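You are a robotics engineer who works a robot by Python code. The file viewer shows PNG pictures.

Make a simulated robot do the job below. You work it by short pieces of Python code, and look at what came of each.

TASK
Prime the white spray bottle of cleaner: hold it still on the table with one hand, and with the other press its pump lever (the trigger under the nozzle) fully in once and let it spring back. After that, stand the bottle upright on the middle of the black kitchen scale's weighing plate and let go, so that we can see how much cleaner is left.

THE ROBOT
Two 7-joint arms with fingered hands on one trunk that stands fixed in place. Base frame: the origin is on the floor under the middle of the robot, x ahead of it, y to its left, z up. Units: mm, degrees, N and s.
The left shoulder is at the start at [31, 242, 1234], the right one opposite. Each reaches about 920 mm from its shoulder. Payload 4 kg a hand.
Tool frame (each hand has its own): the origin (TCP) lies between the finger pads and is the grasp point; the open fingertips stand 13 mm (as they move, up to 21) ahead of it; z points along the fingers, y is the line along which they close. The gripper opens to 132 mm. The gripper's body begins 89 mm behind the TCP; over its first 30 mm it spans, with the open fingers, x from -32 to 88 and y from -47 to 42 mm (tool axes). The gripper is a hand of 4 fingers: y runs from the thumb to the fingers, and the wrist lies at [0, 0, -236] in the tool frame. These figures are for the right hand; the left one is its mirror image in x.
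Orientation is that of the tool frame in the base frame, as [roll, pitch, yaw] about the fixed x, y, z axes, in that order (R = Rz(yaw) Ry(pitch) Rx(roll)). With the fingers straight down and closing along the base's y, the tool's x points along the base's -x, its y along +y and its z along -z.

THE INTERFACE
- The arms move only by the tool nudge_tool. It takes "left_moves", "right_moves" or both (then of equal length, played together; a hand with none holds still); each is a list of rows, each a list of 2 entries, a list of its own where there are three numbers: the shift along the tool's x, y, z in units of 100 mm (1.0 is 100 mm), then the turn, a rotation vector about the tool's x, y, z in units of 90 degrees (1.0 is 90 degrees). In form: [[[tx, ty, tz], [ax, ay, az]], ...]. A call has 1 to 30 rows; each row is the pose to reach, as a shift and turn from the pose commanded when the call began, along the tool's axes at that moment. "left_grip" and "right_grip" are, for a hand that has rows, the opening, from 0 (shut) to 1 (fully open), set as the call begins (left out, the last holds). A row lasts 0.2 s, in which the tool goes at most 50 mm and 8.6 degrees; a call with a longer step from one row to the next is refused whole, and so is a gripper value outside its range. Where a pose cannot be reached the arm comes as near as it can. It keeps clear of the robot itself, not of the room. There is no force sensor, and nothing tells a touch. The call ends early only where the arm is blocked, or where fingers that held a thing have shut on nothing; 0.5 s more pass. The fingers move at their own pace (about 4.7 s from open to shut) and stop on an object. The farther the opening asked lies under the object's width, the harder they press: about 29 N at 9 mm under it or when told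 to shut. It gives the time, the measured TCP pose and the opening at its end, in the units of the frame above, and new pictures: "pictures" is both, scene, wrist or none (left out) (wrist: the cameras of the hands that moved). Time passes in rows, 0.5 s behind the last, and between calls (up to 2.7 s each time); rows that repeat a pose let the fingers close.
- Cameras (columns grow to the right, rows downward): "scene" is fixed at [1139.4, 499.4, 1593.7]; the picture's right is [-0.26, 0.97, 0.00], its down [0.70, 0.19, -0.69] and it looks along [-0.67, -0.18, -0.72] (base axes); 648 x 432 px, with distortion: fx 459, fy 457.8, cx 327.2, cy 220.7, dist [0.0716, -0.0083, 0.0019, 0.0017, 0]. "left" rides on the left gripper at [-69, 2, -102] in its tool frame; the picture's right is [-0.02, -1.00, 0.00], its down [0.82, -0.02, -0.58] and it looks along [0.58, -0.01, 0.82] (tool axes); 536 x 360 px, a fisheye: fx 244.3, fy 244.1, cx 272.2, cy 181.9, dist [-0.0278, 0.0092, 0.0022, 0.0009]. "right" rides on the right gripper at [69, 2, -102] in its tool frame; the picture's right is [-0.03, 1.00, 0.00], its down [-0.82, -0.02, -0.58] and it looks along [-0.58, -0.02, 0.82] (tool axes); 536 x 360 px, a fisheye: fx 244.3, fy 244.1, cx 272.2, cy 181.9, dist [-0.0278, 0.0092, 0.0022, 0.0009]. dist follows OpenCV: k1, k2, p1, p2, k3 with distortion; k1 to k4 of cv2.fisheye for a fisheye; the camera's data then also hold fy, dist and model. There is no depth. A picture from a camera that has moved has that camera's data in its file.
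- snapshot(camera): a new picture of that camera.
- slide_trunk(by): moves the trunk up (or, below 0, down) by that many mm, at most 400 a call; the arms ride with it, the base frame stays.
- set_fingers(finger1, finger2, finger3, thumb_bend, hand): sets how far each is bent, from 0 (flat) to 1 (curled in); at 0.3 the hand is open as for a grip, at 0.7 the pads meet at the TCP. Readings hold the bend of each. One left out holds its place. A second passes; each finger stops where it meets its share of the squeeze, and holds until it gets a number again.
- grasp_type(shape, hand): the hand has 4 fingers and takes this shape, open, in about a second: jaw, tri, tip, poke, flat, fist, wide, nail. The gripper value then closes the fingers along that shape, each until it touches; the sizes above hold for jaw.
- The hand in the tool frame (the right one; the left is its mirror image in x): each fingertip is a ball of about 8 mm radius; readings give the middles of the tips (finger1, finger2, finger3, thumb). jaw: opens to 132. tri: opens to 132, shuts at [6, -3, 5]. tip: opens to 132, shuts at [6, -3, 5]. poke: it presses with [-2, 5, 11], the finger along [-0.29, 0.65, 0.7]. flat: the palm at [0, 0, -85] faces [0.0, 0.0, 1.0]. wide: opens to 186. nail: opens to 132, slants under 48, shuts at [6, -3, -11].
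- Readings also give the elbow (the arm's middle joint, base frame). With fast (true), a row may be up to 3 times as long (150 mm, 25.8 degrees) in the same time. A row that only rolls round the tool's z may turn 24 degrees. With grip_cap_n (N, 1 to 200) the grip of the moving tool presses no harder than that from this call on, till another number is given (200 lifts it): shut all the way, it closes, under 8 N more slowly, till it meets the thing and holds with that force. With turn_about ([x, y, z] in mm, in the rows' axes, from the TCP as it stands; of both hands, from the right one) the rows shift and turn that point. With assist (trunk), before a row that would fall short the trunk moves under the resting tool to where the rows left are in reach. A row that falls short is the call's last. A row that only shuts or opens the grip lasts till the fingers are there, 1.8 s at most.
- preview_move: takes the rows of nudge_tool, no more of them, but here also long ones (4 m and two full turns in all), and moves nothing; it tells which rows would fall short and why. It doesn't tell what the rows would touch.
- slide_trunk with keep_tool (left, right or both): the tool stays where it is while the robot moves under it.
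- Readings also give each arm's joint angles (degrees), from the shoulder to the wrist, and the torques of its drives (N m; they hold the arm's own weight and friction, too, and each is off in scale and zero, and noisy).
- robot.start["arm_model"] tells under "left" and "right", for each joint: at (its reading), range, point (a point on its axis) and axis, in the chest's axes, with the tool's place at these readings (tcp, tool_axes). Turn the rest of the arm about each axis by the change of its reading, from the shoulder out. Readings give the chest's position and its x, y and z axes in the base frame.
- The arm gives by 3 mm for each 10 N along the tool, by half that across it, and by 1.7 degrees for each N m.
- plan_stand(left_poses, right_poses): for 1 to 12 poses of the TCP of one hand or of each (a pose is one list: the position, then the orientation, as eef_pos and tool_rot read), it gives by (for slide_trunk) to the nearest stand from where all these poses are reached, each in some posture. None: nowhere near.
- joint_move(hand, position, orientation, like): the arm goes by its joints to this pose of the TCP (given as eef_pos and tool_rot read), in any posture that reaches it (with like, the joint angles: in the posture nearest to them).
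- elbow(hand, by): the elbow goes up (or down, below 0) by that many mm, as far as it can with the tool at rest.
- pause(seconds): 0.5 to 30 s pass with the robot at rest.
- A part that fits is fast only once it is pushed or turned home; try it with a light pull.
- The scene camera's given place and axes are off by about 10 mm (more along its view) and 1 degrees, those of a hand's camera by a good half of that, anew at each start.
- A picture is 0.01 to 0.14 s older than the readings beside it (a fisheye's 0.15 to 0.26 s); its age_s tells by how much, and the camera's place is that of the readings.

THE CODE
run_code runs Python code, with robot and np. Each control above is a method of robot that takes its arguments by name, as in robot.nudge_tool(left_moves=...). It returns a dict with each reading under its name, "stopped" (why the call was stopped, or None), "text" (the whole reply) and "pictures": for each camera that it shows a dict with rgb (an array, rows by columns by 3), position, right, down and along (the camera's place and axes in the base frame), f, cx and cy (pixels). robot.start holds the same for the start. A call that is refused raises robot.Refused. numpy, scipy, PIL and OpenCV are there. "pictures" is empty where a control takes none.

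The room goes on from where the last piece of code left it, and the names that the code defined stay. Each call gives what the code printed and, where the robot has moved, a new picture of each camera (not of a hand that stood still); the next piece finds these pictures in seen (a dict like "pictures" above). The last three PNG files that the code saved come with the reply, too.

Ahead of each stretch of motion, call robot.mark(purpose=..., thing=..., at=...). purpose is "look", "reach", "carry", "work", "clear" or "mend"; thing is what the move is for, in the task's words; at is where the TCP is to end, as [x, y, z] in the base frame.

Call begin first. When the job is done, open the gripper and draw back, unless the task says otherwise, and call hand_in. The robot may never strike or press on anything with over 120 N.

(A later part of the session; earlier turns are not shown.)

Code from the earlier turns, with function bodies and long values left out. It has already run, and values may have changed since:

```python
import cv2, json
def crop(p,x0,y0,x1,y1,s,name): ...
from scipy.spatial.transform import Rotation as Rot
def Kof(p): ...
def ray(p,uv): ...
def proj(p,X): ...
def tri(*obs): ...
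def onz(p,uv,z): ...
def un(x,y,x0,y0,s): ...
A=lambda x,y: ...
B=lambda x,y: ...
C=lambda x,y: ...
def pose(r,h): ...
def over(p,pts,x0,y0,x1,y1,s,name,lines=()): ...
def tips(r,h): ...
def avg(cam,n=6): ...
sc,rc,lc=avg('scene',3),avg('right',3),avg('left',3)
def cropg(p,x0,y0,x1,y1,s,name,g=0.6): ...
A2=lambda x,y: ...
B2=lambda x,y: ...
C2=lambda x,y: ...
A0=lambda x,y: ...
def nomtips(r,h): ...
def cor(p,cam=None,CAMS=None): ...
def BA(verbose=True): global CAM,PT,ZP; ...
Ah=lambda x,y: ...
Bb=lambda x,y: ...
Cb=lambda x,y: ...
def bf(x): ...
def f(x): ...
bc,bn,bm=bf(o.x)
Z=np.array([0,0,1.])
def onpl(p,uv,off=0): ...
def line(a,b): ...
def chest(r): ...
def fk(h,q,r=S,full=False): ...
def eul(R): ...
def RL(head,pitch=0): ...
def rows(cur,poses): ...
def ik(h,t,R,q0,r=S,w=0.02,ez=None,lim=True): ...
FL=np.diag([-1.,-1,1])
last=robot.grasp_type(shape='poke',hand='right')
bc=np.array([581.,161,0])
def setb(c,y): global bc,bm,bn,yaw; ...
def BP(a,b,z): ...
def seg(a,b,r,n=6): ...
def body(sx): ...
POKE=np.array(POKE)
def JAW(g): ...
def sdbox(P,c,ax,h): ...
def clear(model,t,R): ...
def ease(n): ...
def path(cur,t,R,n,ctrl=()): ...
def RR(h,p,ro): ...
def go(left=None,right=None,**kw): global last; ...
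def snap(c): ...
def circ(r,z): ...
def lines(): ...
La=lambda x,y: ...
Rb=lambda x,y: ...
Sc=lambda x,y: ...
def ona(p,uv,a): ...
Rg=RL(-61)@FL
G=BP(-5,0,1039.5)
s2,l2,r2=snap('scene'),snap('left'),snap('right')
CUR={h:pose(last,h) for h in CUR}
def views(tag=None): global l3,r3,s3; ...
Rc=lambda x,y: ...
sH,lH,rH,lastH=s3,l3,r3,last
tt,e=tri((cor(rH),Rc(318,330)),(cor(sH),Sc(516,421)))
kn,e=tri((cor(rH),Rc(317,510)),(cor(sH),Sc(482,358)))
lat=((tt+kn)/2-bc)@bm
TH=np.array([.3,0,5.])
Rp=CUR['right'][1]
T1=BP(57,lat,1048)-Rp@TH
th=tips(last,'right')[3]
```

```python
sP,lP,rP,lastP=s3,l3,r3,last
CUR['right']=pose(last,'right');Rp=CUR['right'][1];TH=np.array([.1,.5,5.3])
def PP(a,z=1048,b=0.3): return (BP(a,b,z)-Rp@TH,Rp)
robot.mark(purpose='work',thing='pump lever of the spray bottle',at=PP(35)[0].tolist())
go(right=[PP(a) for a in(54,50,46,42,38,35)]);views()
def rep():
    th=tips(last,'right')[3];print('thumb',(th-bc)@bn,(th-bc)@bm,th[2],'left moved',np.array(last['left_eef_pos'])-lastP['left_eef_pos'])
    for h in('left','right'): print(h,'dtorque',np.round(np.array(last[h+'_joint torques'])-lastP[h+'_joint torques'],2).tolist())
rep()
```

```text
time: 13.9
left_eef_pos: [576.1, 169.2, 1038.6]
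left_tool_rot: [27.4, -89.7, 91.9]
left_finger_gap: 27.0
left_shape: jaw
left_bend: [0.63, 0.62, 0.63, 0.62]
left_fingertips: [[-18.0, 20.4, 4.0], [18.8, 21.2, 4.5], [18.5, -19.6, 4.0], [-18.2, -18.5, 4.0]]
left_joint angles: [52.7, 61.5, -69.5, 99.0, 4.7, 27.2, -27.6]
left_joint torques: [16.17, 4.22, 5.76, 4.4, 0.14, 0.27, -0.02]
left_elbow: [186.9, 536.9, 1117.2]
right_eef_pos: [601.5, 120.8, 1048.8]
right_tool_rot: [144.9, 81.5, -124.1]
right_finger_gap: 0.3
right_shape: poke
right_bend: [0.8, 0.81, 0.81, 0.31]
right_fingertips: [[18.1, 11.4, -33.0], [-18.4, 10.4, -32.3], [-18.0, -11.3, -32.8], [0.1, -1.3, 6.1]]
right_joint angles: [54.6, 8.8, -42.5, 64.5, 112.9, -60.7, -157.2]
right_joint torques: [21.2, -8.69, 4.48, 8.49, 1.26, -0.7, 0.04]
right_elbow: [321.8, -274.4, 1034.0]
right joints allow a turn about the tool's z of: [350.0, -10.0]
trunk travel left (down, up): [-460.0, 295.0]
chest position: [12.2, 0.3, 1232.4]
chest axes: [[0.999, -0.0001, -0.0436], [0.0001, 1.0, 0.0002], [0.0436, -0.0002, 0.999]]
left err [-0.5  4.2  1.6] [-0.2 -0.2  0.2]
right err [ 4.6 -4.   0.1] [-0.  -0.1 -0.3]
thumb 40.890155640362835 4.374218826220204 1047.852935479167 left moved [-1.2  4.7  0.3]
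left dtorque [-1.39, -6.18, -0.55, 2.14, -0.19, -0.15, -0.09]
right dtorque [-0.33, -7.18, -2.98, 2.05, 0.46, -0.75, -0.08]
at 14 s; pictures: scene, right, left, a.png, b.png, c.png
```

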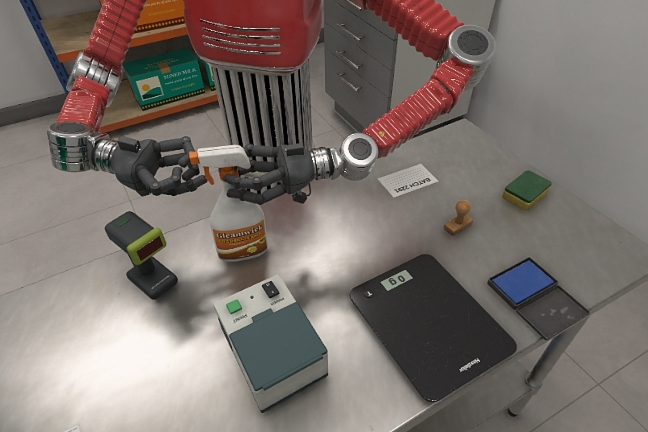

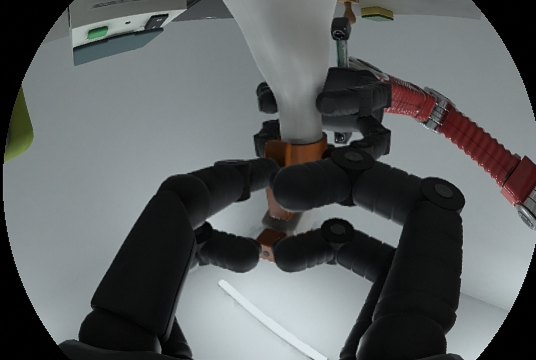

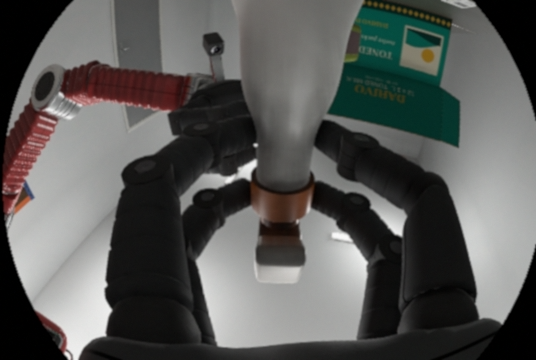

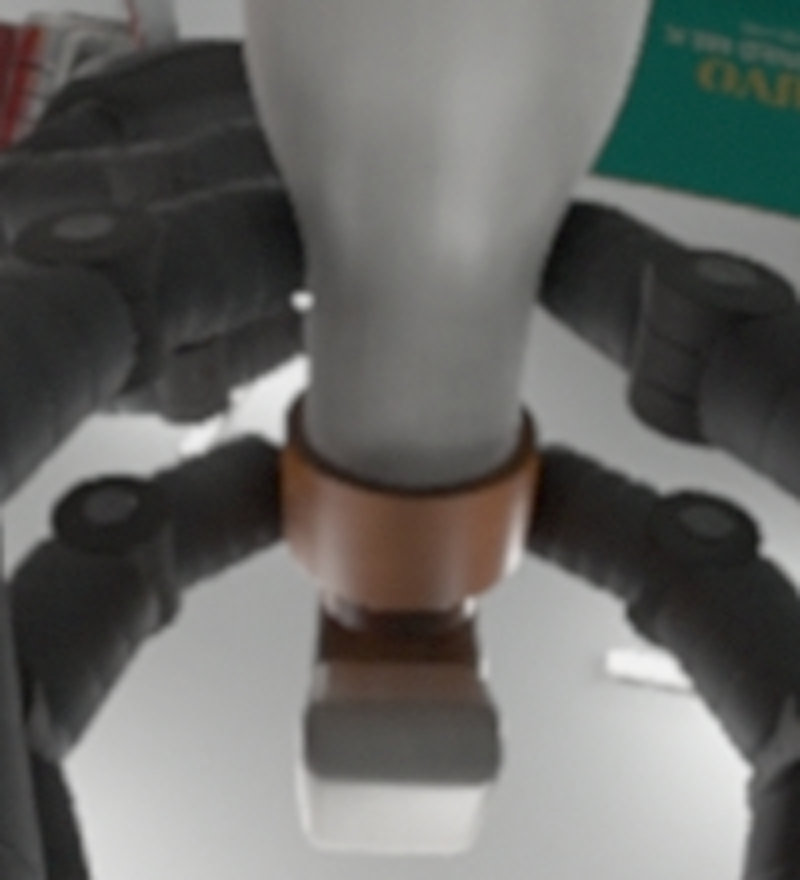

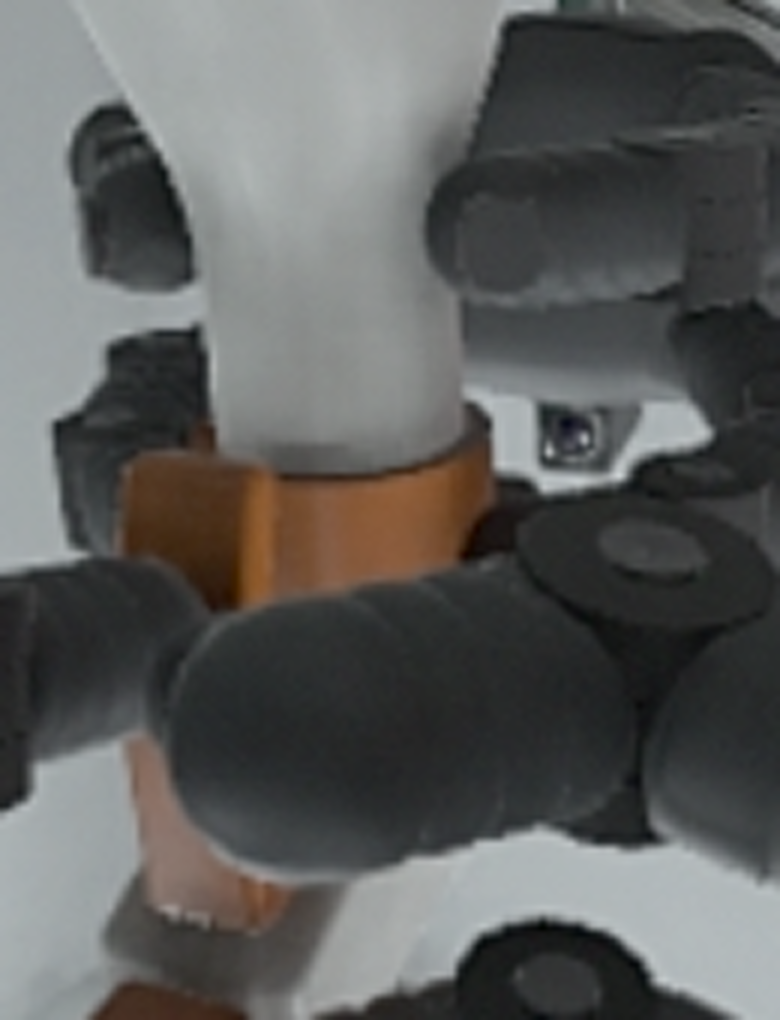

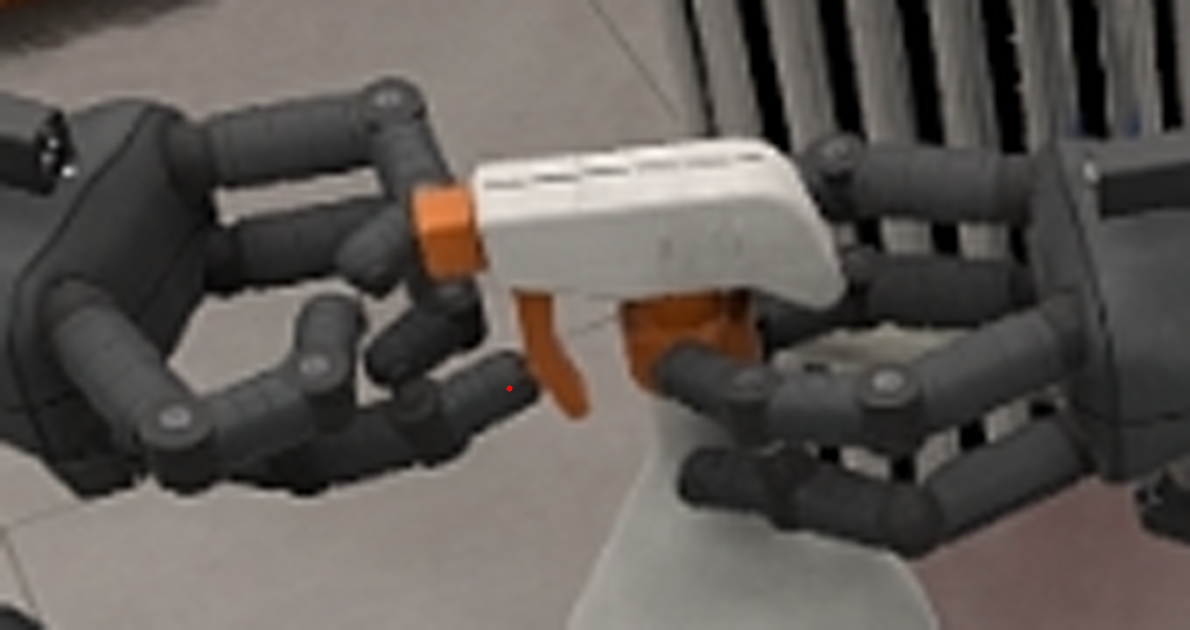

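```python
from scipy import ndimage as ndi
def trig(p):
    im=cv2.resize(p['rgb'][140:200,175:245].astype(np.float32),None,fx=8,fy=8,interpolation=cv2.INTER_CUBIC)
    m=(im[...,0]-im[...,2])>55;L,n=ndi.label(m);out=[]
    for i in range(1,n+1):
        y,x=np.nonzero(L==i)
        if len(x)>1500: out.append((x.mean(),x,y))
    out.sort(key=lambda a:a[0]);nz,tg=out[0],out[1]
    x,y=tg[1],tg[2];w,v=np.linalg.eigh(np.cov(x,y));d=v[:,1]*np.sign(v[1,1])
    return dict(n=len(out),noz=(round(nz[1].mean()/8,2),round(nz[2].mean()/8,2)),ang=round(float(np.degrees(np.arctan2(d[0],d[1]))),1),rel=round((x[y>y.max()-24].mean()-nz[1].mean())/8,2))
print(trig(sP),trig(s3))
L0=CUR['left']
robot.mark(purpose='work',thing='pump lever of the spray bottle',at=PP(28,b=-2.5)[0].tolist())
go(left=[(L0[0]+bn*k*1.5-bm*k*.3,L0[1]) for k in(1,2,3)],right=[PP(32.6,b=-.8),PP(30.2,b=-1.8),PP(28,b=-2.7)]);views();rep();print(trig(s3))
```

```text
{'n': 3, 'noz': (np.float64(15.46), np.float64(18.32)), 'ang': 10.2, 'rel': np.float64(13.03)} {'n': 3, 'noz': (np.float64(18.92), np.float64(17.73)), 'ang': 23.8, 'rel': np.float64(17.77)}
time: 15.0
left_eef_pos: [576.8, 167.7, 1039.6]
left_tool_rot: [16.9, -89.8, 102.3]
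left_finger_gap: 27.4
left_shape: jaw
left_bend: [0.63, 0.62, 0.63, 0.62]
left_fingertips: [[-18.0, 20.4, 4.0], [18.8, 21.2, 4.5], [18.5, -19.6, 4.0], [-18.2, -18.5, 4.0]]
left_joint angles: [52.8, 61.3, -69.6, 99.0, 4.5, 26.8, -27.5]
left_joint torques: [16.98, 0.12, 5.7, 5.15, 0.18, 0.2, 0.03]
left_elbow: [187.3, 537.3, 1116.9]
right_eef_pos: [596.0, 121.1, 1048.6]
right_tool_rot: [144.3, 81.4, -125.1]
right_finger_gap: 0.3
right_shape: poke
right_bend: [0.8, 0.81, 0.81, 0.31]
right_fingertips: [[18.1, 11.4, -33.0], [-18.4, 10.4, -32.3], [-18.0, -11.3, -32.8], [-0.1, -3.6, 5.5]]
right_joint angles: [53.8, 9.2, -42.6, 66.3, 112.2, -59.7, -156.1]
right_joint torques: [20.46, -12.03, 2.59, 11.25, 1.86, -1.61, 0.04]
right_elbow: [320.1, -281.3, 1031.0]
left joints allow a turn about the tool's z of: [200.0, -240.0]
right joints allow a turn about the tool's z of: [350.0, -10.0]
trunk travel left (down, up): [-460.0, 295.0]
chest position: [12.1, 0.4, 1232.4]
chest axes: [[0.9991, -0.0001, -0.0436], [0.0001, 1.0, 0.0001], [0.0436, -0.0001, 0.9991]]
left err [-1.2  7.1  2.6] [-0.1 -0.2  0.1]
right err [ 5.1 -8.4 -0.1] [-0.1  0.1 -0.7]
thumb 39.60168136340787 1.4967329537903278 1047.7168459704283 left moved [-0.5  3.2  1.3]
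left dtorque [-0.58, -10.28, -0.61, 2.89, -0.15, -0.22, -0.04]
right dtorque [-1.07, -10.52, -4.87, 4.81, 1.06, -1.66, -0.08]
{'n': 3, 'noz': (np.float64(17.91), np.float64(18.0)), 'ang': 34.4, 'rel': np.float64(20.83)}
at 15 s; pictures: scene, right, left, a.png, b.png, c.png
```

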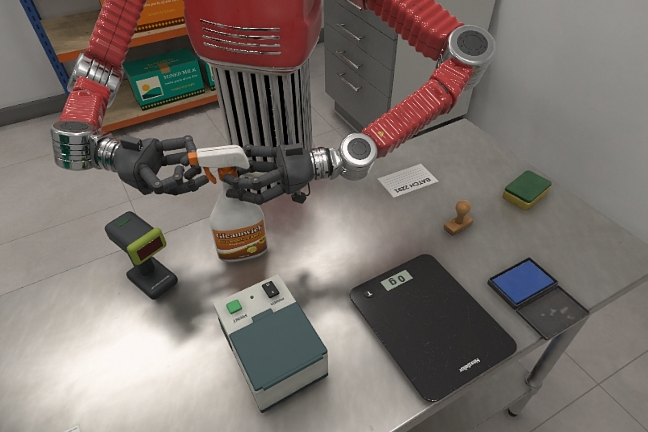

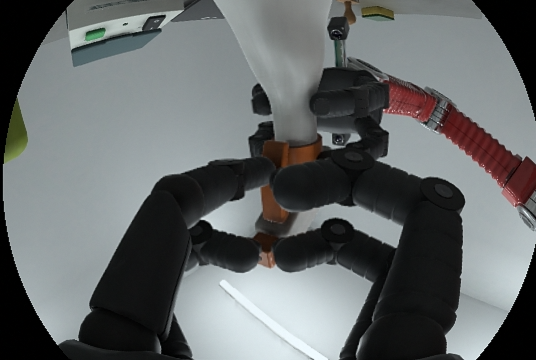

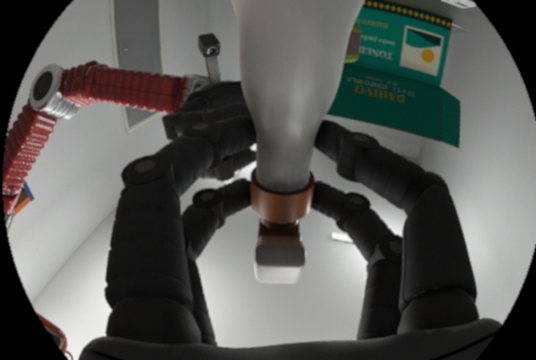

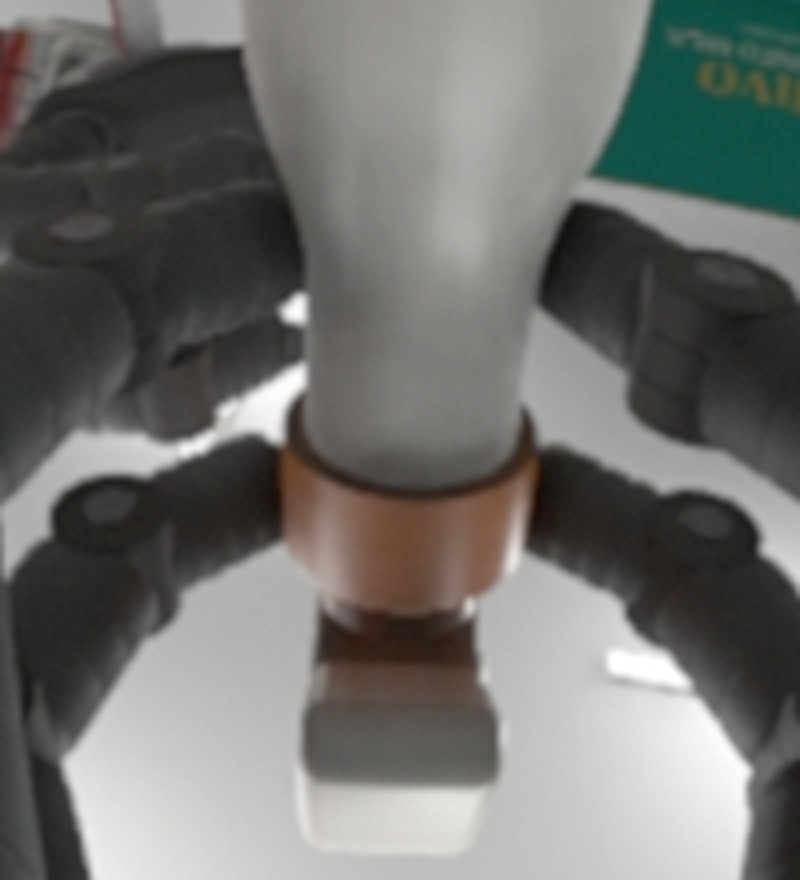

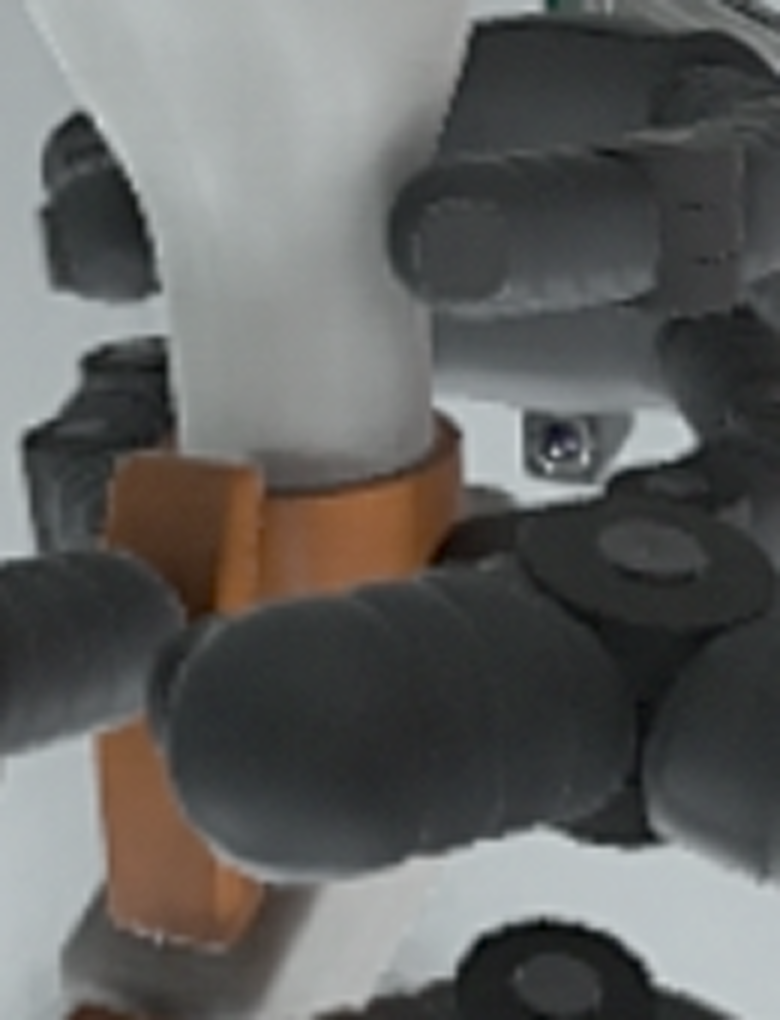

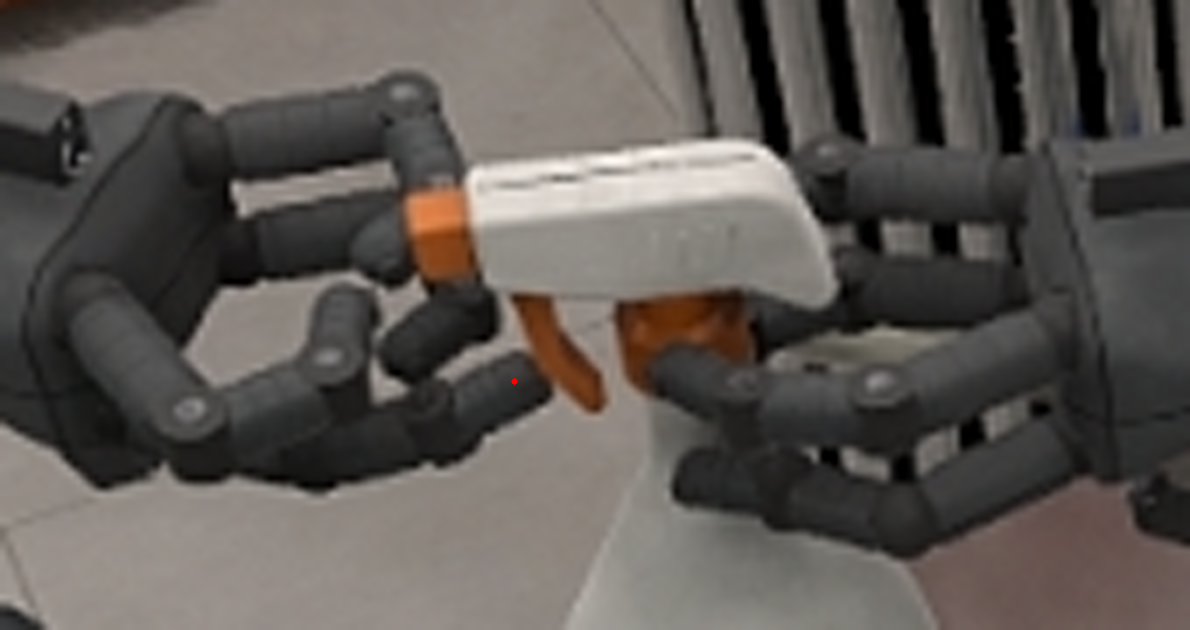

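```python
sQ,rQ=s3,r3
L0=CUR['left']
robot.mark(purpose='work',thing='pump lever of the spray bottle',at=PP(24,b=-3.7)[0].tolist())
go(left=[(L0[0]+bn*k*1.0-Z*.3*k,L0[1]) for k in(1,2)],right=[PP(26,b=-3.2),PP(24,b=-3.7)]);views();rep();print(trig(s3))
```

```text
time: 15.9
left_eef_pos: [575.2, 166.7, 1038.8]
left_tool_rot: [-12.8, -89.8, 132.1]
left_finger_gap: 27.4
left_shape: jaw
left_bend: [0.63, 0.62, 0.64, 0.62]
left_fingertips: [[-18.0, 20.4, 4.0], [18.1, 21.8, 4.6], [18.5, -19.6, 4.0], [-18.2, -18.5, 4.0]]
left_joint angles: [53.8, 61.6, -71.2, 99.1, 6.5, 26.9, -29.3]
left_joint torques: [16.63, -2.8, 4.59, 4.96, -0.04, -0.54, 0.19]
left_elbow: [189.9, 539.5, 1120.1]
right_eef_pos: [593.6, 122.4, 1046.8]
right_tool_rot: [144.2, 81.4, -125.6]
right_finger_gap: 0.3
right_shape: poke
right_bend: [0.8, 0.81, 0.81, 0.31]
right_fingertips: [[18.1, 11.4, -33.0], [-18.4, 10.4, -32.3], [-18.0, -11.3, -32.8], [0.0, -1.7, 6.2]]
right_joint angles: [53.4, 9.4, -42.7, 67.0, 111.8, -59.1, -155.6]
right_joint torques: [19.43, -16.04, 1.19, 12.9, 2.3, -2.55, 0.01]
right_elbow: [318.5, -278.7, 1031.4]
left joints allow a turn about the tool's z of: [200.0, -240.0]
right joints allow a turn about the tool's z of: [350.0, -20.0]
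trunk travel left (down, up): [-460.0, 295.0]
chest position: [11.9, 0.4, 1232.9]
chest axes: [[0.9991, -0.0001, -0.0433], [0.0001, 1.0, 0.0001], [0.0433, -0.0001, 0.9991]]
left err [-3.8  7.8  2.4] [-0.  -0.3  0.2]
right err [  5.5 -10.1  -1.9] [-0.1  0.1 -1.1]
thumb 35.81615886491675 -1.2863790649645779 1045.8993450786807 left moved [-2.1  2.2  0.5]
left dtorque [-0.93, -13.2, -1.72, 2.7, -0.37, -0.96, 0.12]
right dtorque [-2.1, -14.53, -6.27, 6.46, 1.5, -2.6, -0.11]
{'n': 3, 'noz': (np.float64(18.43), np.float64(17.5)), 'ang': 33.8, 'rel': np.float64(20.82)}
at 16 s; pictures: scene, left, a.png, b.png, c.png
```

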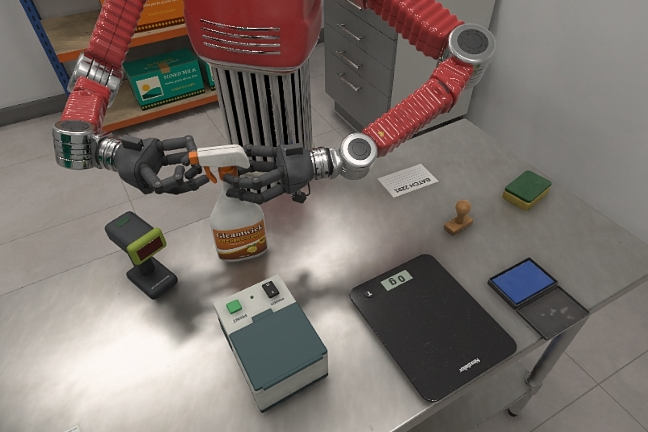

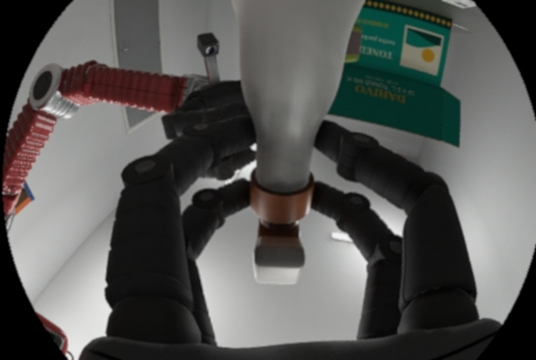

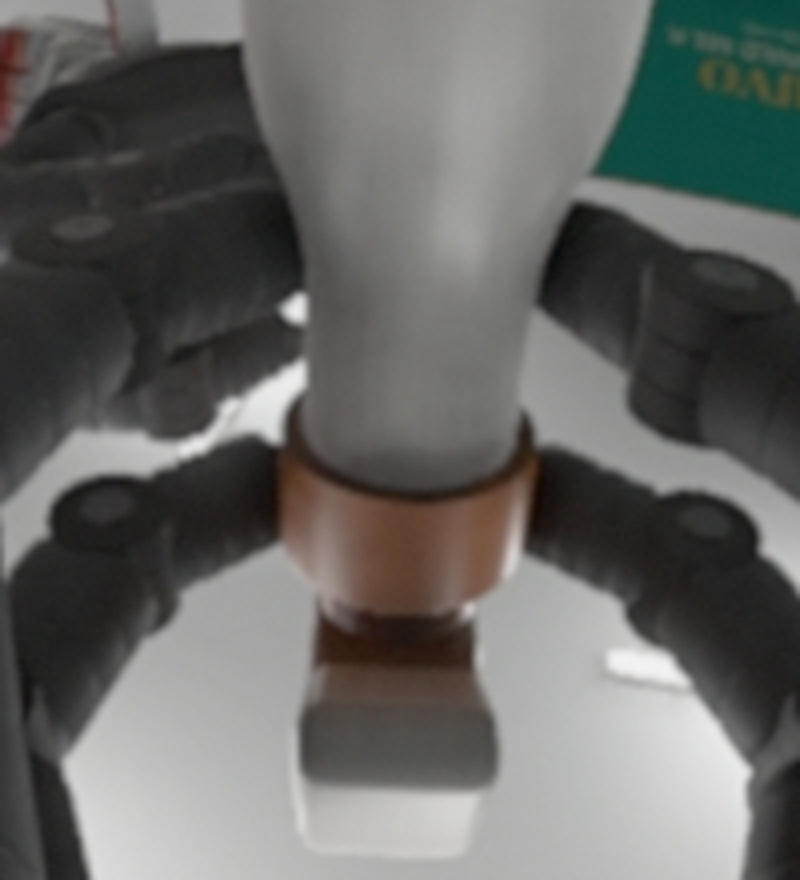

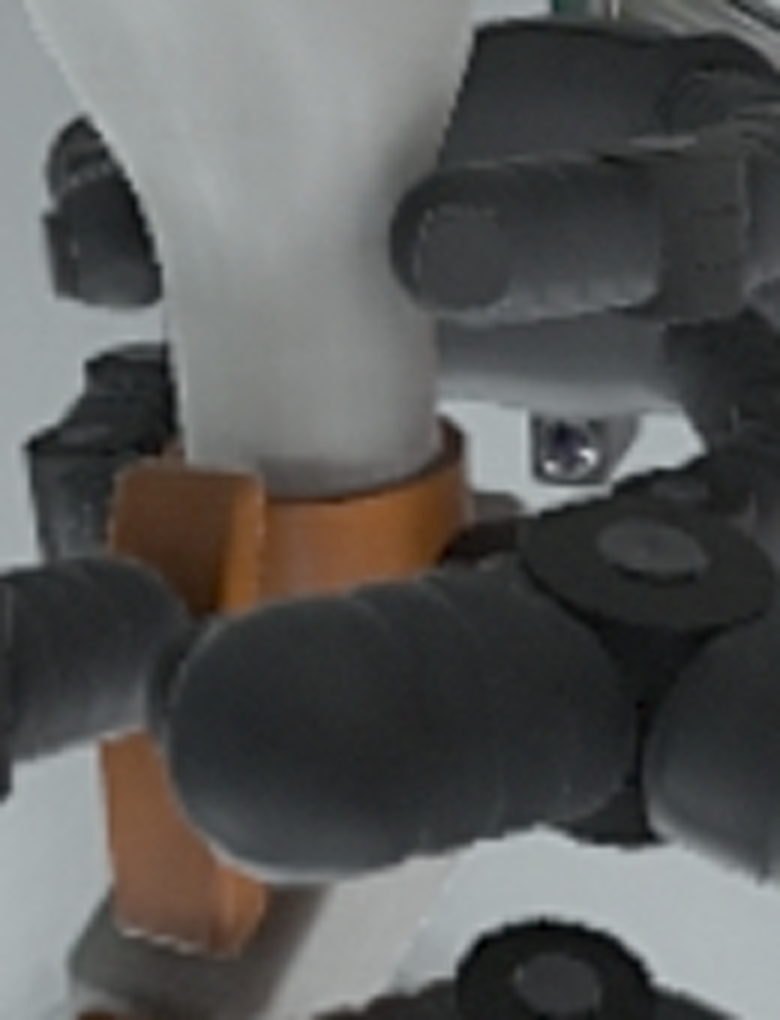

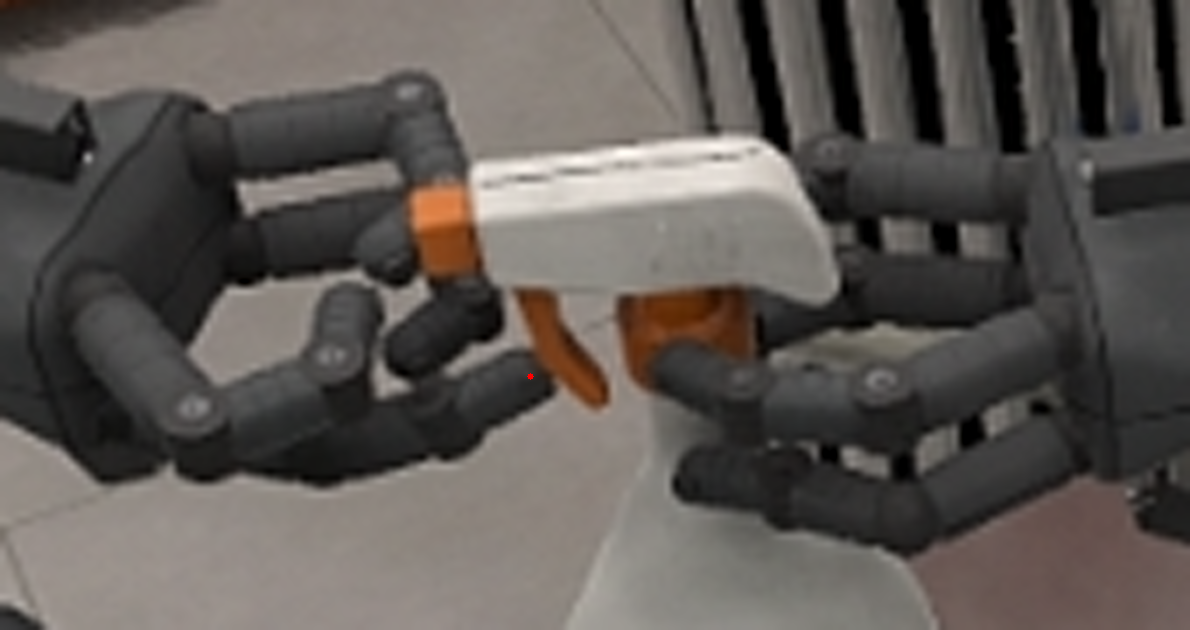

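```python
print('clear at full press',clear(POKE,*pose(last,'right')))
L0=CUR['left'];Ln=L0[0]-6.5*bn+.9*bm+.6*Z
rp=[PP(30,b=-2),PP(38,b=-.5),PP(47),PP(58),PP(72)]
p0=rp[-1][0];pe=np.array([580,-10,1100.]);c1=p0+bn*45
rp+=[((1-s)**2*p0+2*s*(1-s)*c1+s*s*pe,Rp) for s in(.2,.42,.63,.82,.95,1)]
lp=[(Ln+(L0[0]-Ln)*k,L0[1]) for k in(.7,.4,.15)]+[(Ln,L0[1])]*(len(rp)-3)
print([clear(POKE,*p) for p in rp[3:]])
pv=robot.preview_move(right_moves=rows(CUR['right'],rp))['text'];print(pv)
assert pv.startswith('every') and min(min(clear(POKE,*p).values()) for p in rp[3:])>10
robot.mark(purpose='clear',thing='pump lever of the spray bottle',at=pe.tolist())
go(lp,rp);views();rep();print(trig(s3),trig(sP))
```

```text
clear at full press {'noz': 14, 'head': 13, 'body': 55, 'scan': 25}
[{'noz': 23, 'head': 22, 'body': 61, 'scan': 17}, {'noz': 34, 'head': 32, 'body': 66, 'scan': 17}, {'noz': 42, 'head': 45, 'body': 77, 'scan': 22}, {'noz': 51, 'head': 59, 'body': 94, 'scan': 30}, {'noz': 64, 'head': 74, 'body': 112, 'scan': 42}, {'noz': 82, 'head': 92, 'body': 132, 'scan': 64}, {'noz': 99, 'head': 108, 'body': 150, 'scan': 84}, {'noz': 106, 'head': 114, 'body': 157, 'scan': 93}]
every row is in reach
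right fingertips at the last pose, as now bent (base frame): [[570.0, -44.0, 1088.0], [573.0, -40.0, 1123.0], [595.0, -39.0, 1121.0], [583.0, -3.0, 1100.0]]
time: 18.6
left_eef_pos: [576.3, 163.6, 1038.0]
left_tool_rot: [88.4, -89.9, 30.6]
left_finger_gap: 27.7
left_shape: jaw
left_bend: [0.63, 0.62, 0.63, 0.62]
left_fingertips: [[-18.0, 20.4, 4.0], [18.2, 22.0, 5.2], [18.5, -19.6, 4.0], [-18.2, -18.5, 4.0]]
left_joint angles: [54.3, 61.3, -71.6, 99.1, 6.0, 26.8, -28.6]
left_joint torques: [17.79, 9.13, 6.63, 2.76, 0.4, 0.35, 0.12]
left_elbow: [186.8, 536.8, 1120.7]
right_eef_pos: [580.3, -8.8, 1100.7]
right_tool_rot: [144.6, 81.5, -124.0]
right_finger_gap: 0.3
right_shape: poke
right_bend: [0.8, 0.81, 0.81, 0.31]
right_fingertips: [[18.1, 11.4, -33.0], [-18.4, 10.4, -32.3], [-18.0, -11.3, -32.8], [0.0, -0.2, 4.7]]
right_joint angles: [52.0, 24.4, -35.8, 79.1, 118.2, -68.0, -150.2]
right_joint torques: [20.05, 2.11, 8.16, 5.59, 0.94, 0.06, 0.17]
right_elbow: [298.5, -371.5, 1038.7]
left joints allow a turn about the tool's z of: [200.0, -240.0]
right joints allow a turn about the tool's z of: [340.0, -20.0]
trunk travel left (down, up): [-460.0, 295.0]
chest position: [12.3, 0.6, 1232.6]
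chest axes: [[0.999, -0.0001, -0.0436], [0.0001, 1.0, 0.0], [0.0436, 0.0, 0.999]]
left err [-0.3 -1.4  1. ] [ 0.1 -0.1 -0.1]
right err [0.3 1.2 0.7] [-0.  -0.   0.1]
thumb 144.650553574564 -78.62515962739236 1100.116602628642 left moved [-1.  -0.9 -0.3]
left dtorque [0.23, -1.27, 0.32, 0.5, 0.07, -0.07, 0.05]
right dtorque [-1.48, 3.62, 0.7, -0.85, 0.14, 0.01, 0.05]
{'n': 3, 'noz': (np.float64(15.79), np.float64(18.1)), 'ang': 9.7, 'rel': np.float64(13.14)} {'n': 3, 'noz': (np.float64(15.46), np.float64(18.32)), 'ang': 10.2, 'rel': np.float64(13.03)}
at 19 s; pictures: scene, right, left, a.png, b.png, c.png
```

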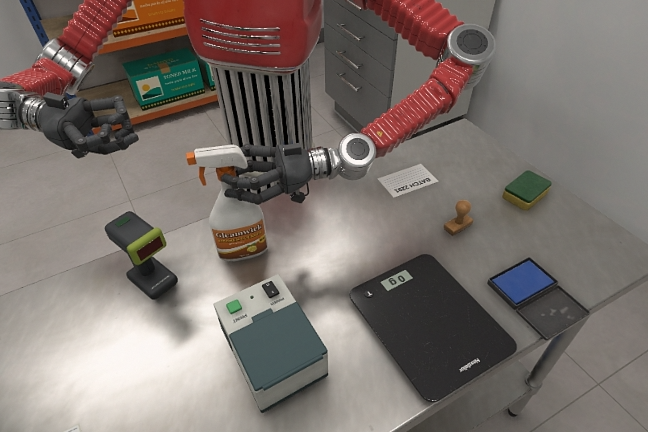

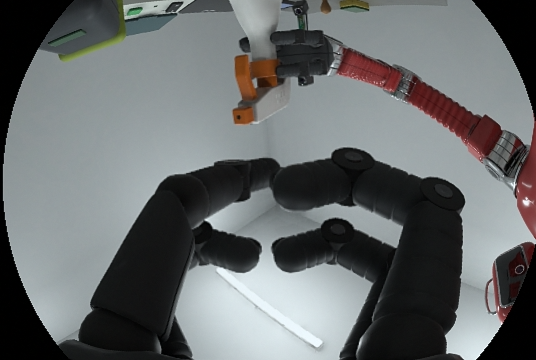

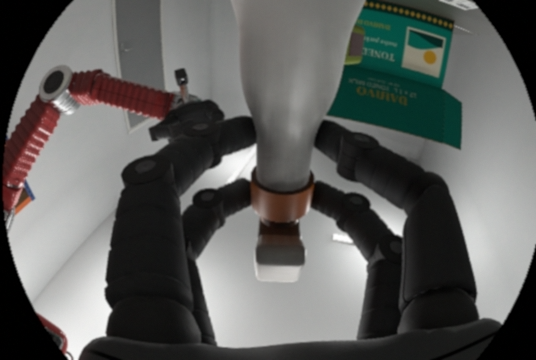

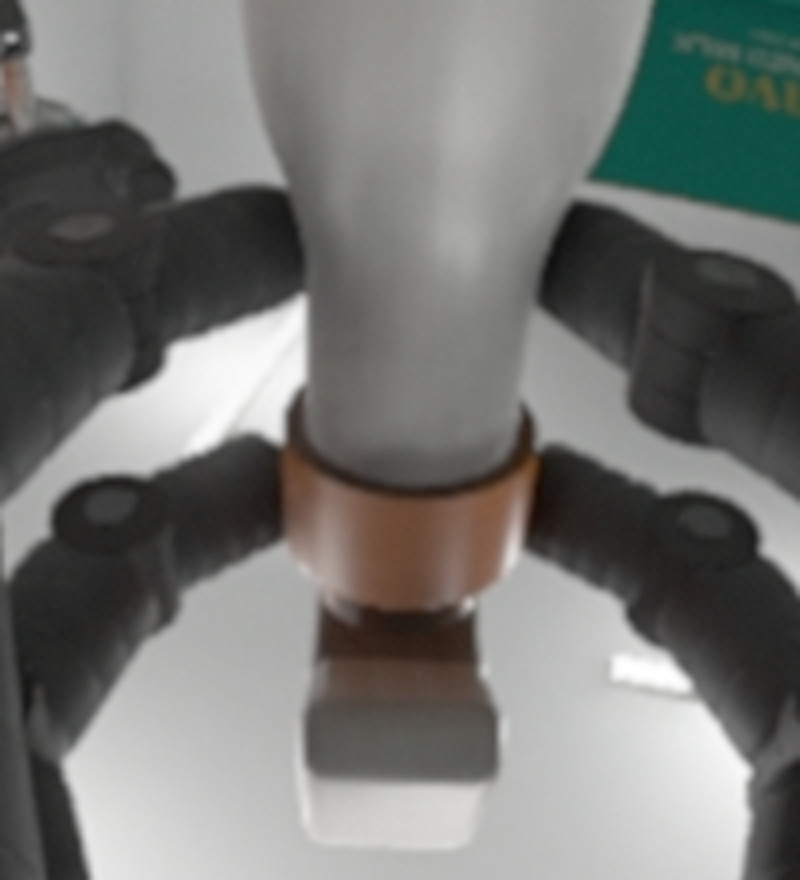

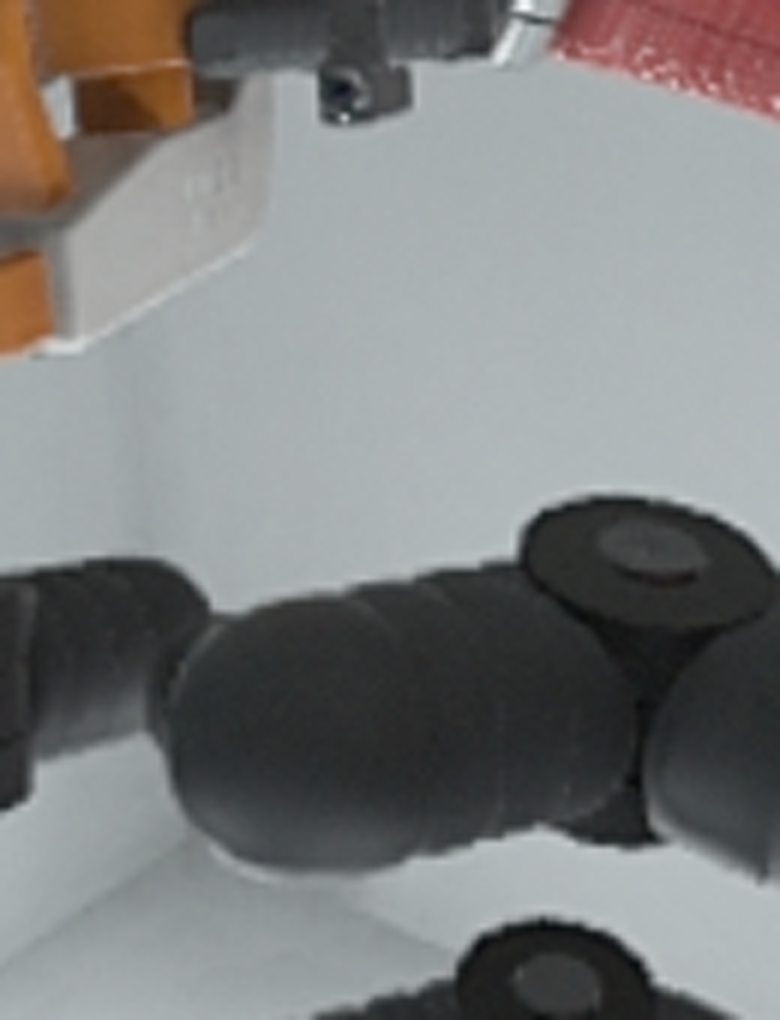

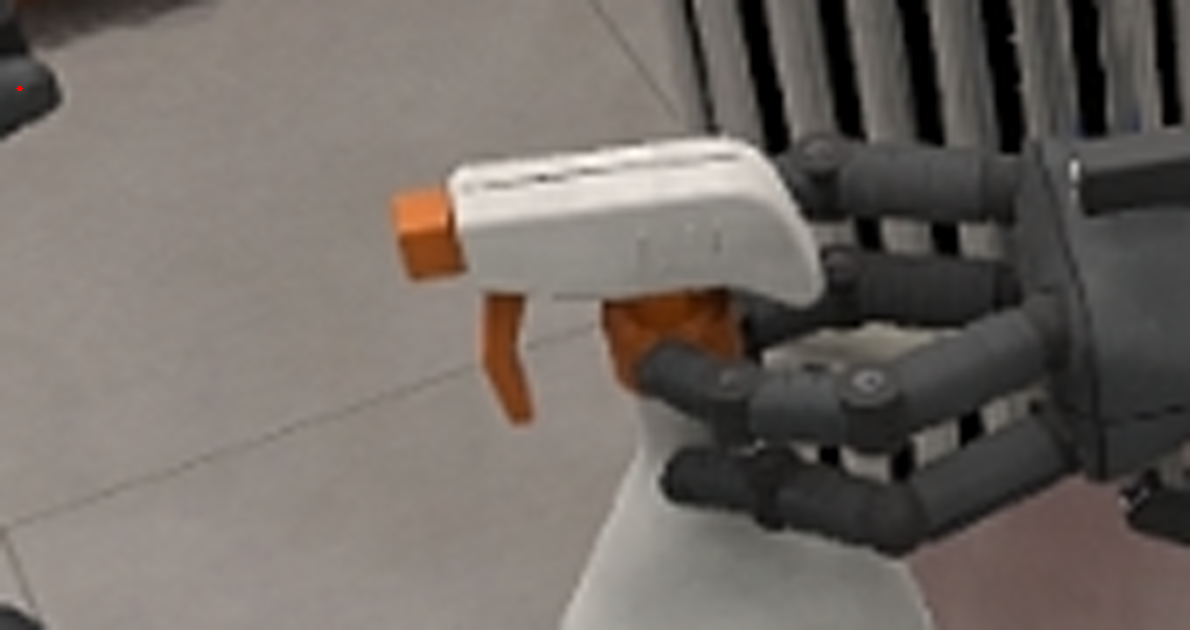

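```python
s_=cor(sc);zp=ZP[1];sB,lB,lastB=s3,l3,last
E=[line(onz(s_,A(70,582),zp),onz(s_,A(310,463),zp)),line(onz(s_,A(385,475),zp),onz(s_,A(690,795),zp)),line(onz(s_,A(680,870),zp),onz(s_,A(410,1032),zp)),line(onz(s_,A(320,1015),zp),onz(s_,A(50,643),zp))]
cs=np.array([(lambda v:v[:2]/v[2])(np.cross(E[i],E[(i+1)%4])) for i in range(4)]);mid=cs.mean(0);print('mid',mid,'printer corner',[onz(s_,A2(915,318),z) for z in(900,930)])
CUR['left']=pose(last,'left');t0,R0=CUR['left']
Rs=Rot.from_euler('z',41,degrees=True).as_matrix()@R0
tgt=np.array([*(mid+2),t0[2]+ZP[1]-ZP[0]])-5*Rs[:,2]
up=t0+Z*22
cp=[(t0+Z*4,R0),(t0+Z*12,R0),(up,R0)]
from math import comb
Pc=[up,t0+[0,0,85],np.array([540,380,1105.]),tgt+[-10,-15,70],tgt+Z*12]
ss=np.array([.05,.1,.155,.215,.28,.345,.41,.475,.54,.605,.67,.73,.79,.845,.895,.94,.975,1])
for s in ss:
    w=s*s*(3-2*s)
    cp.append((sum(comb(4,i)*s**i*(1-s)**(4-i)*Pc[i] for i in range(5)),Rot.from_euler('z',41*w,degrees=True).as_matrix()@R0))
print(np.array([p[0] for p in cp]))
pv=robot.preview_move(left_moves=rows(CUR['left'],cp+[(tgt,Rs)]))['text'];print(pv);assert pv.startswith('every')
robot.mark(purpose='carry',thing='white spray bottle',at=tgt.tolist())
go(cp)
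s4=snap('scene')
def foot(t,R,z): return [np.array([*(t+5*R[:,2]+53*np.sign(np.cos(a))*abs(np.cos(a))**.7*R[:,2]+29*np.sign(np.sin(a))*abs(np.sin(a))**.7*R[:,1])[:2],z]) for a in np.linspace(0,2*np.pi,40)]
t,R=pose(last,'left')
over(cor(s4),[[*mid,zp]],330,170,570,410,4,'a.png',[foot(t,R,t[2]-200.5)])
```

```text
mid [657.8 557.9] printer corner [array([664.2, 276.2, 900. ]), array([684.8, 286. , 930. ])]
[[ 576.3  163.6 1042. ]
 [ 576.3  163.6 1050. ]
 [ 576.3  163.6 1060. ]
 [ 575.8  166.7 1071.4]
 [ 574.8  175.5 1080.8]
 [ 573.5  190.9 1089. ]
 [ 572.4  213.4 1095.9]
 [ 572.3  243.  1101.5]
 [ 573.7  276.7 1105.3]
 [ 577.   313.1 1107.8]
 [ 582.2  350.8 1109.2]
 [ 589.5  388.5 1109.4]
 [ 598.5  425.1 1108.6]
 [ 608.8  459.3 1106.6]
 [ 619.1  488.  1103.5]
 [ 629.5  513.  1099.1]
 [ 638.5  532.  1093.5]
 [ 645.6  545.7 1086.9]
 [ 650.8  554.8 1079.5]
 [ 653.7  559.5 1072.7]
 [ 655.1  561.6 1067.2]]
every row is in reach
left fingertips at the last pose, as now bent (base frame): [[651.0, 543.0, 1037.0], [651.0, 540.0, 1073.0], [665.0, 580.0, 1073.0], [664.0, 579.0, 1037.0]]
time: 24.0
left_eef_pos: [655.4, 563.3, 1067.1]
left_tool_rot: [-179.6, -90.0, -20.2]
left_finger_gap: 27.7
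left_shape: jaw
left_bend: [0.63, 0.62, 0.63, 0.62]
left_fingertips: [[-18.0, 20.4, 4.0], [17.6, 21.2, 5.7], [18.5, -19.6, 4.0], [-19.1, -18.5, 4.4]]
left_joint angles: [48.9, 75.7, -61.6, 71.3, 25.2, 30.7, -34.1]
left_joint torques: [21.51, 19.76, 10.74, 1.35, 1.17, 1.85, -0.01]
left_elbow: [123.5, 578.8, 1166.4]
right_eef_pos: [579.8, -8.2, 1100.3]
right_tool_rot: [144.4, 81.6, -124.1]
right_finger_gap: 0.3
right_shape: poke
right_bend: [0.8, 0.81, 0.81, 0.31]
right_fingertips: [[18.1, 11.4, -33.0], [-18.4, 10.4, -32.3], [-18.0, -11.3, -32.8], [0.0, -0.2, 4.7]]
right_joint angles: [52.2, 24.4, -35.7, 79.1, 118.3, -68.0, -150.2]
right_joint torques: [20.14, 1.74, 7.99, 5.62, 0.87, 0.16, 0.14]
right_elbow: [300.5, -373.0, 1040.3]
left joints allow a turn about the tool's z of: [190.0, -220.0]
trunk travel left (down, up): [-460.0, 295.0]
chest position: [13.5, 0.9, 1232.8]
chest axes: [[0.999, 0.0, -0.0445], [0.0, 1.0, -0.0005], [0.0445, 0.0005, 0.999]]
left err [ 0.3  1.7 -0.1] [ 0.1 -0.   0.2]
right err [-0.2  1.8  0.3] [ 0.1 -0.1  0.2]
at 24 s; pictures: scene, left, a.png
```

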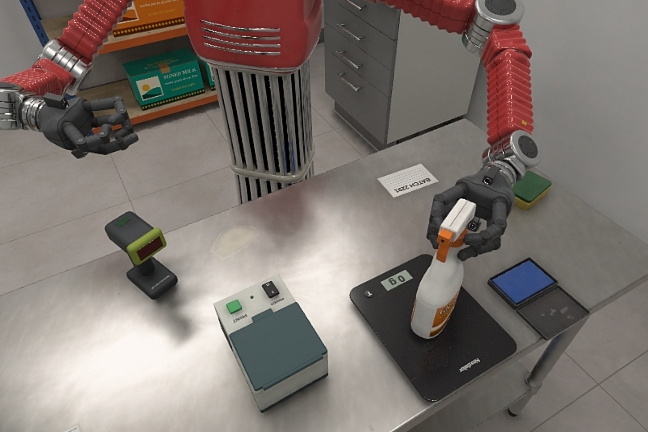

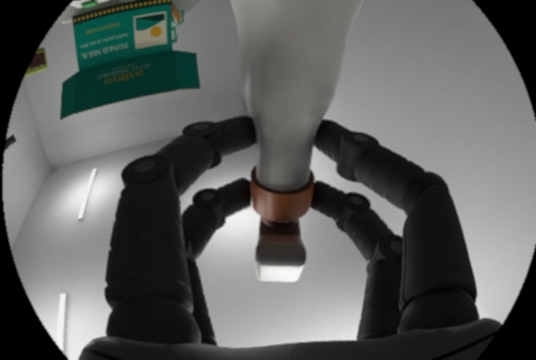

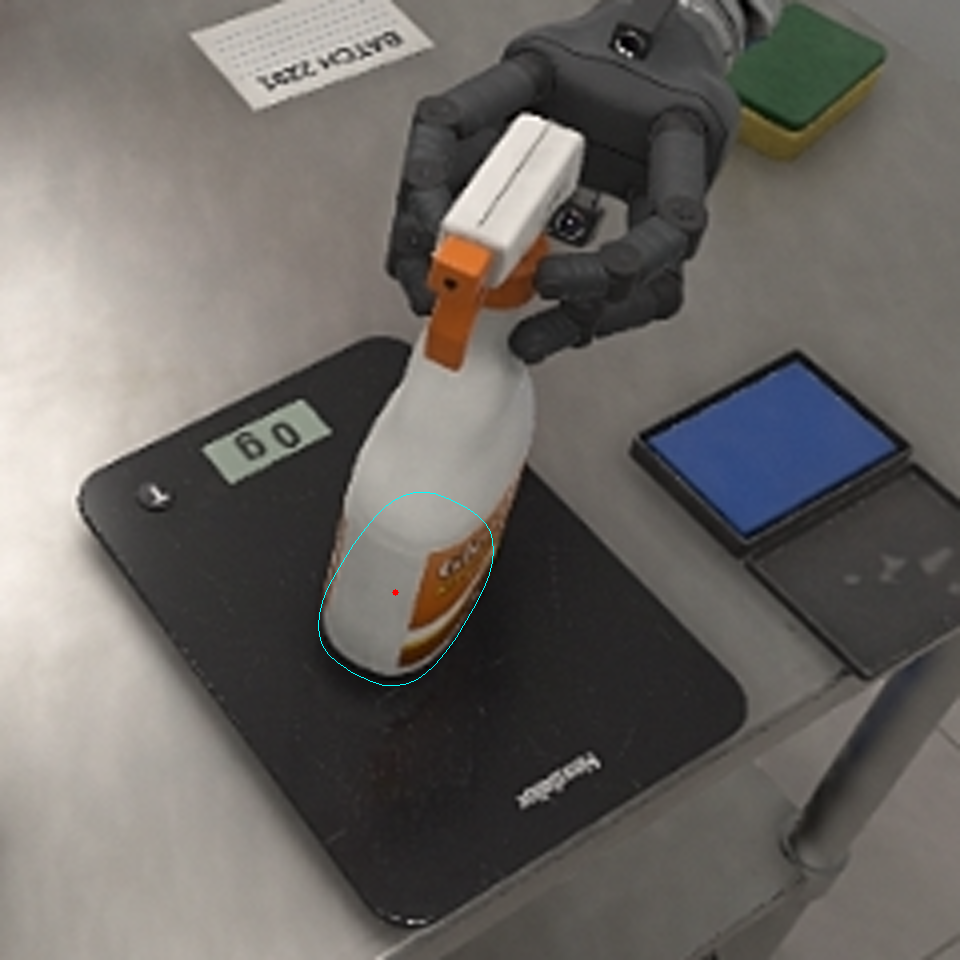

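```python
CUR['left']=pose(last,'left');t,R=CUR['left']
te=t+[0,-2,-13.5]
robot.mark(purpose='carry',thing='white spray bottle',at=te.tolist())
go([(t+(te-t)*s,R) for s in(.35,.65,.87,1)])
s4=snap('scene');t,R=pose(last,'left')
over(cor(s4),[[*mid,zp]],330,170,570,410,4,'a.png',[foot(t,R,zp)])
```

```text
time: 25.1
left_eef_pos: [654.1, 560.0, 1057.2]
left_tool_rot: [-14.0, -89.8, 174.1]
left_finger_gap: 27.7
left_shape: jaw
left_bend: [0.63, 0.62, 0.63, 0.62]
left_fingertips: [[-18.0, 20.4, 4.0], [17.6, 21.2, 5.7], [18.5, -19.6, 4.0], [-18.5, -18.4, 4.4]]
left_joint angles: [47.2, 74.8, -60.8, 70.6, 26.5, 31.4, -36.2]
left_joint torques: [16.11, 17.64, 7.47, 0.54, 0.57, 0.82, 0.02]
left_elbow: [125.2, 575.6, 1160.6]
right_eef_pos: [579.8, -9.1, 1100.5]
right_tool_rot: [144.4, 81.5, -123.9]
right_finger_gap: 0.3
right_shape: poke
right_bend: [0.8, 0.81, 0.81, 0.31]
right_fingertips: [[18.1, 11.4, -33.0], [-18.4, 10.4, -32.3], [-18.0, -11.3, -32.8], [0.0, -0.2, 4.7]]
right_joint angles: [52.2, 24.4, -35.7, 79.1, 118.3, -68.0, -150.2]
right_joint torques: [19.79, 1.96, 8.15, 5.47, 0.87, 0.11, 0.1]
right_elbow: [300.5, -373.0, 1040.3]
left joints allow a turn about the tool's z of: [190.0, -220.0]
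trunk travel left (down, up): [-460.0, 295.0]
chest position: [12.5, 0.0, 1233.3]
chest axes: [[0.999, 0.0, -0.044], [0.0, 1.0, 0.0], [0.044, 0.0, 0.999]]
left err [-1.3 -1.3  3.6] [-0.  -0.2 -0.1]
right err [-0.2  0.9  0.5] [-0.  -0.   0.4]
at 25 s; pictures: scene, left, a.png
```

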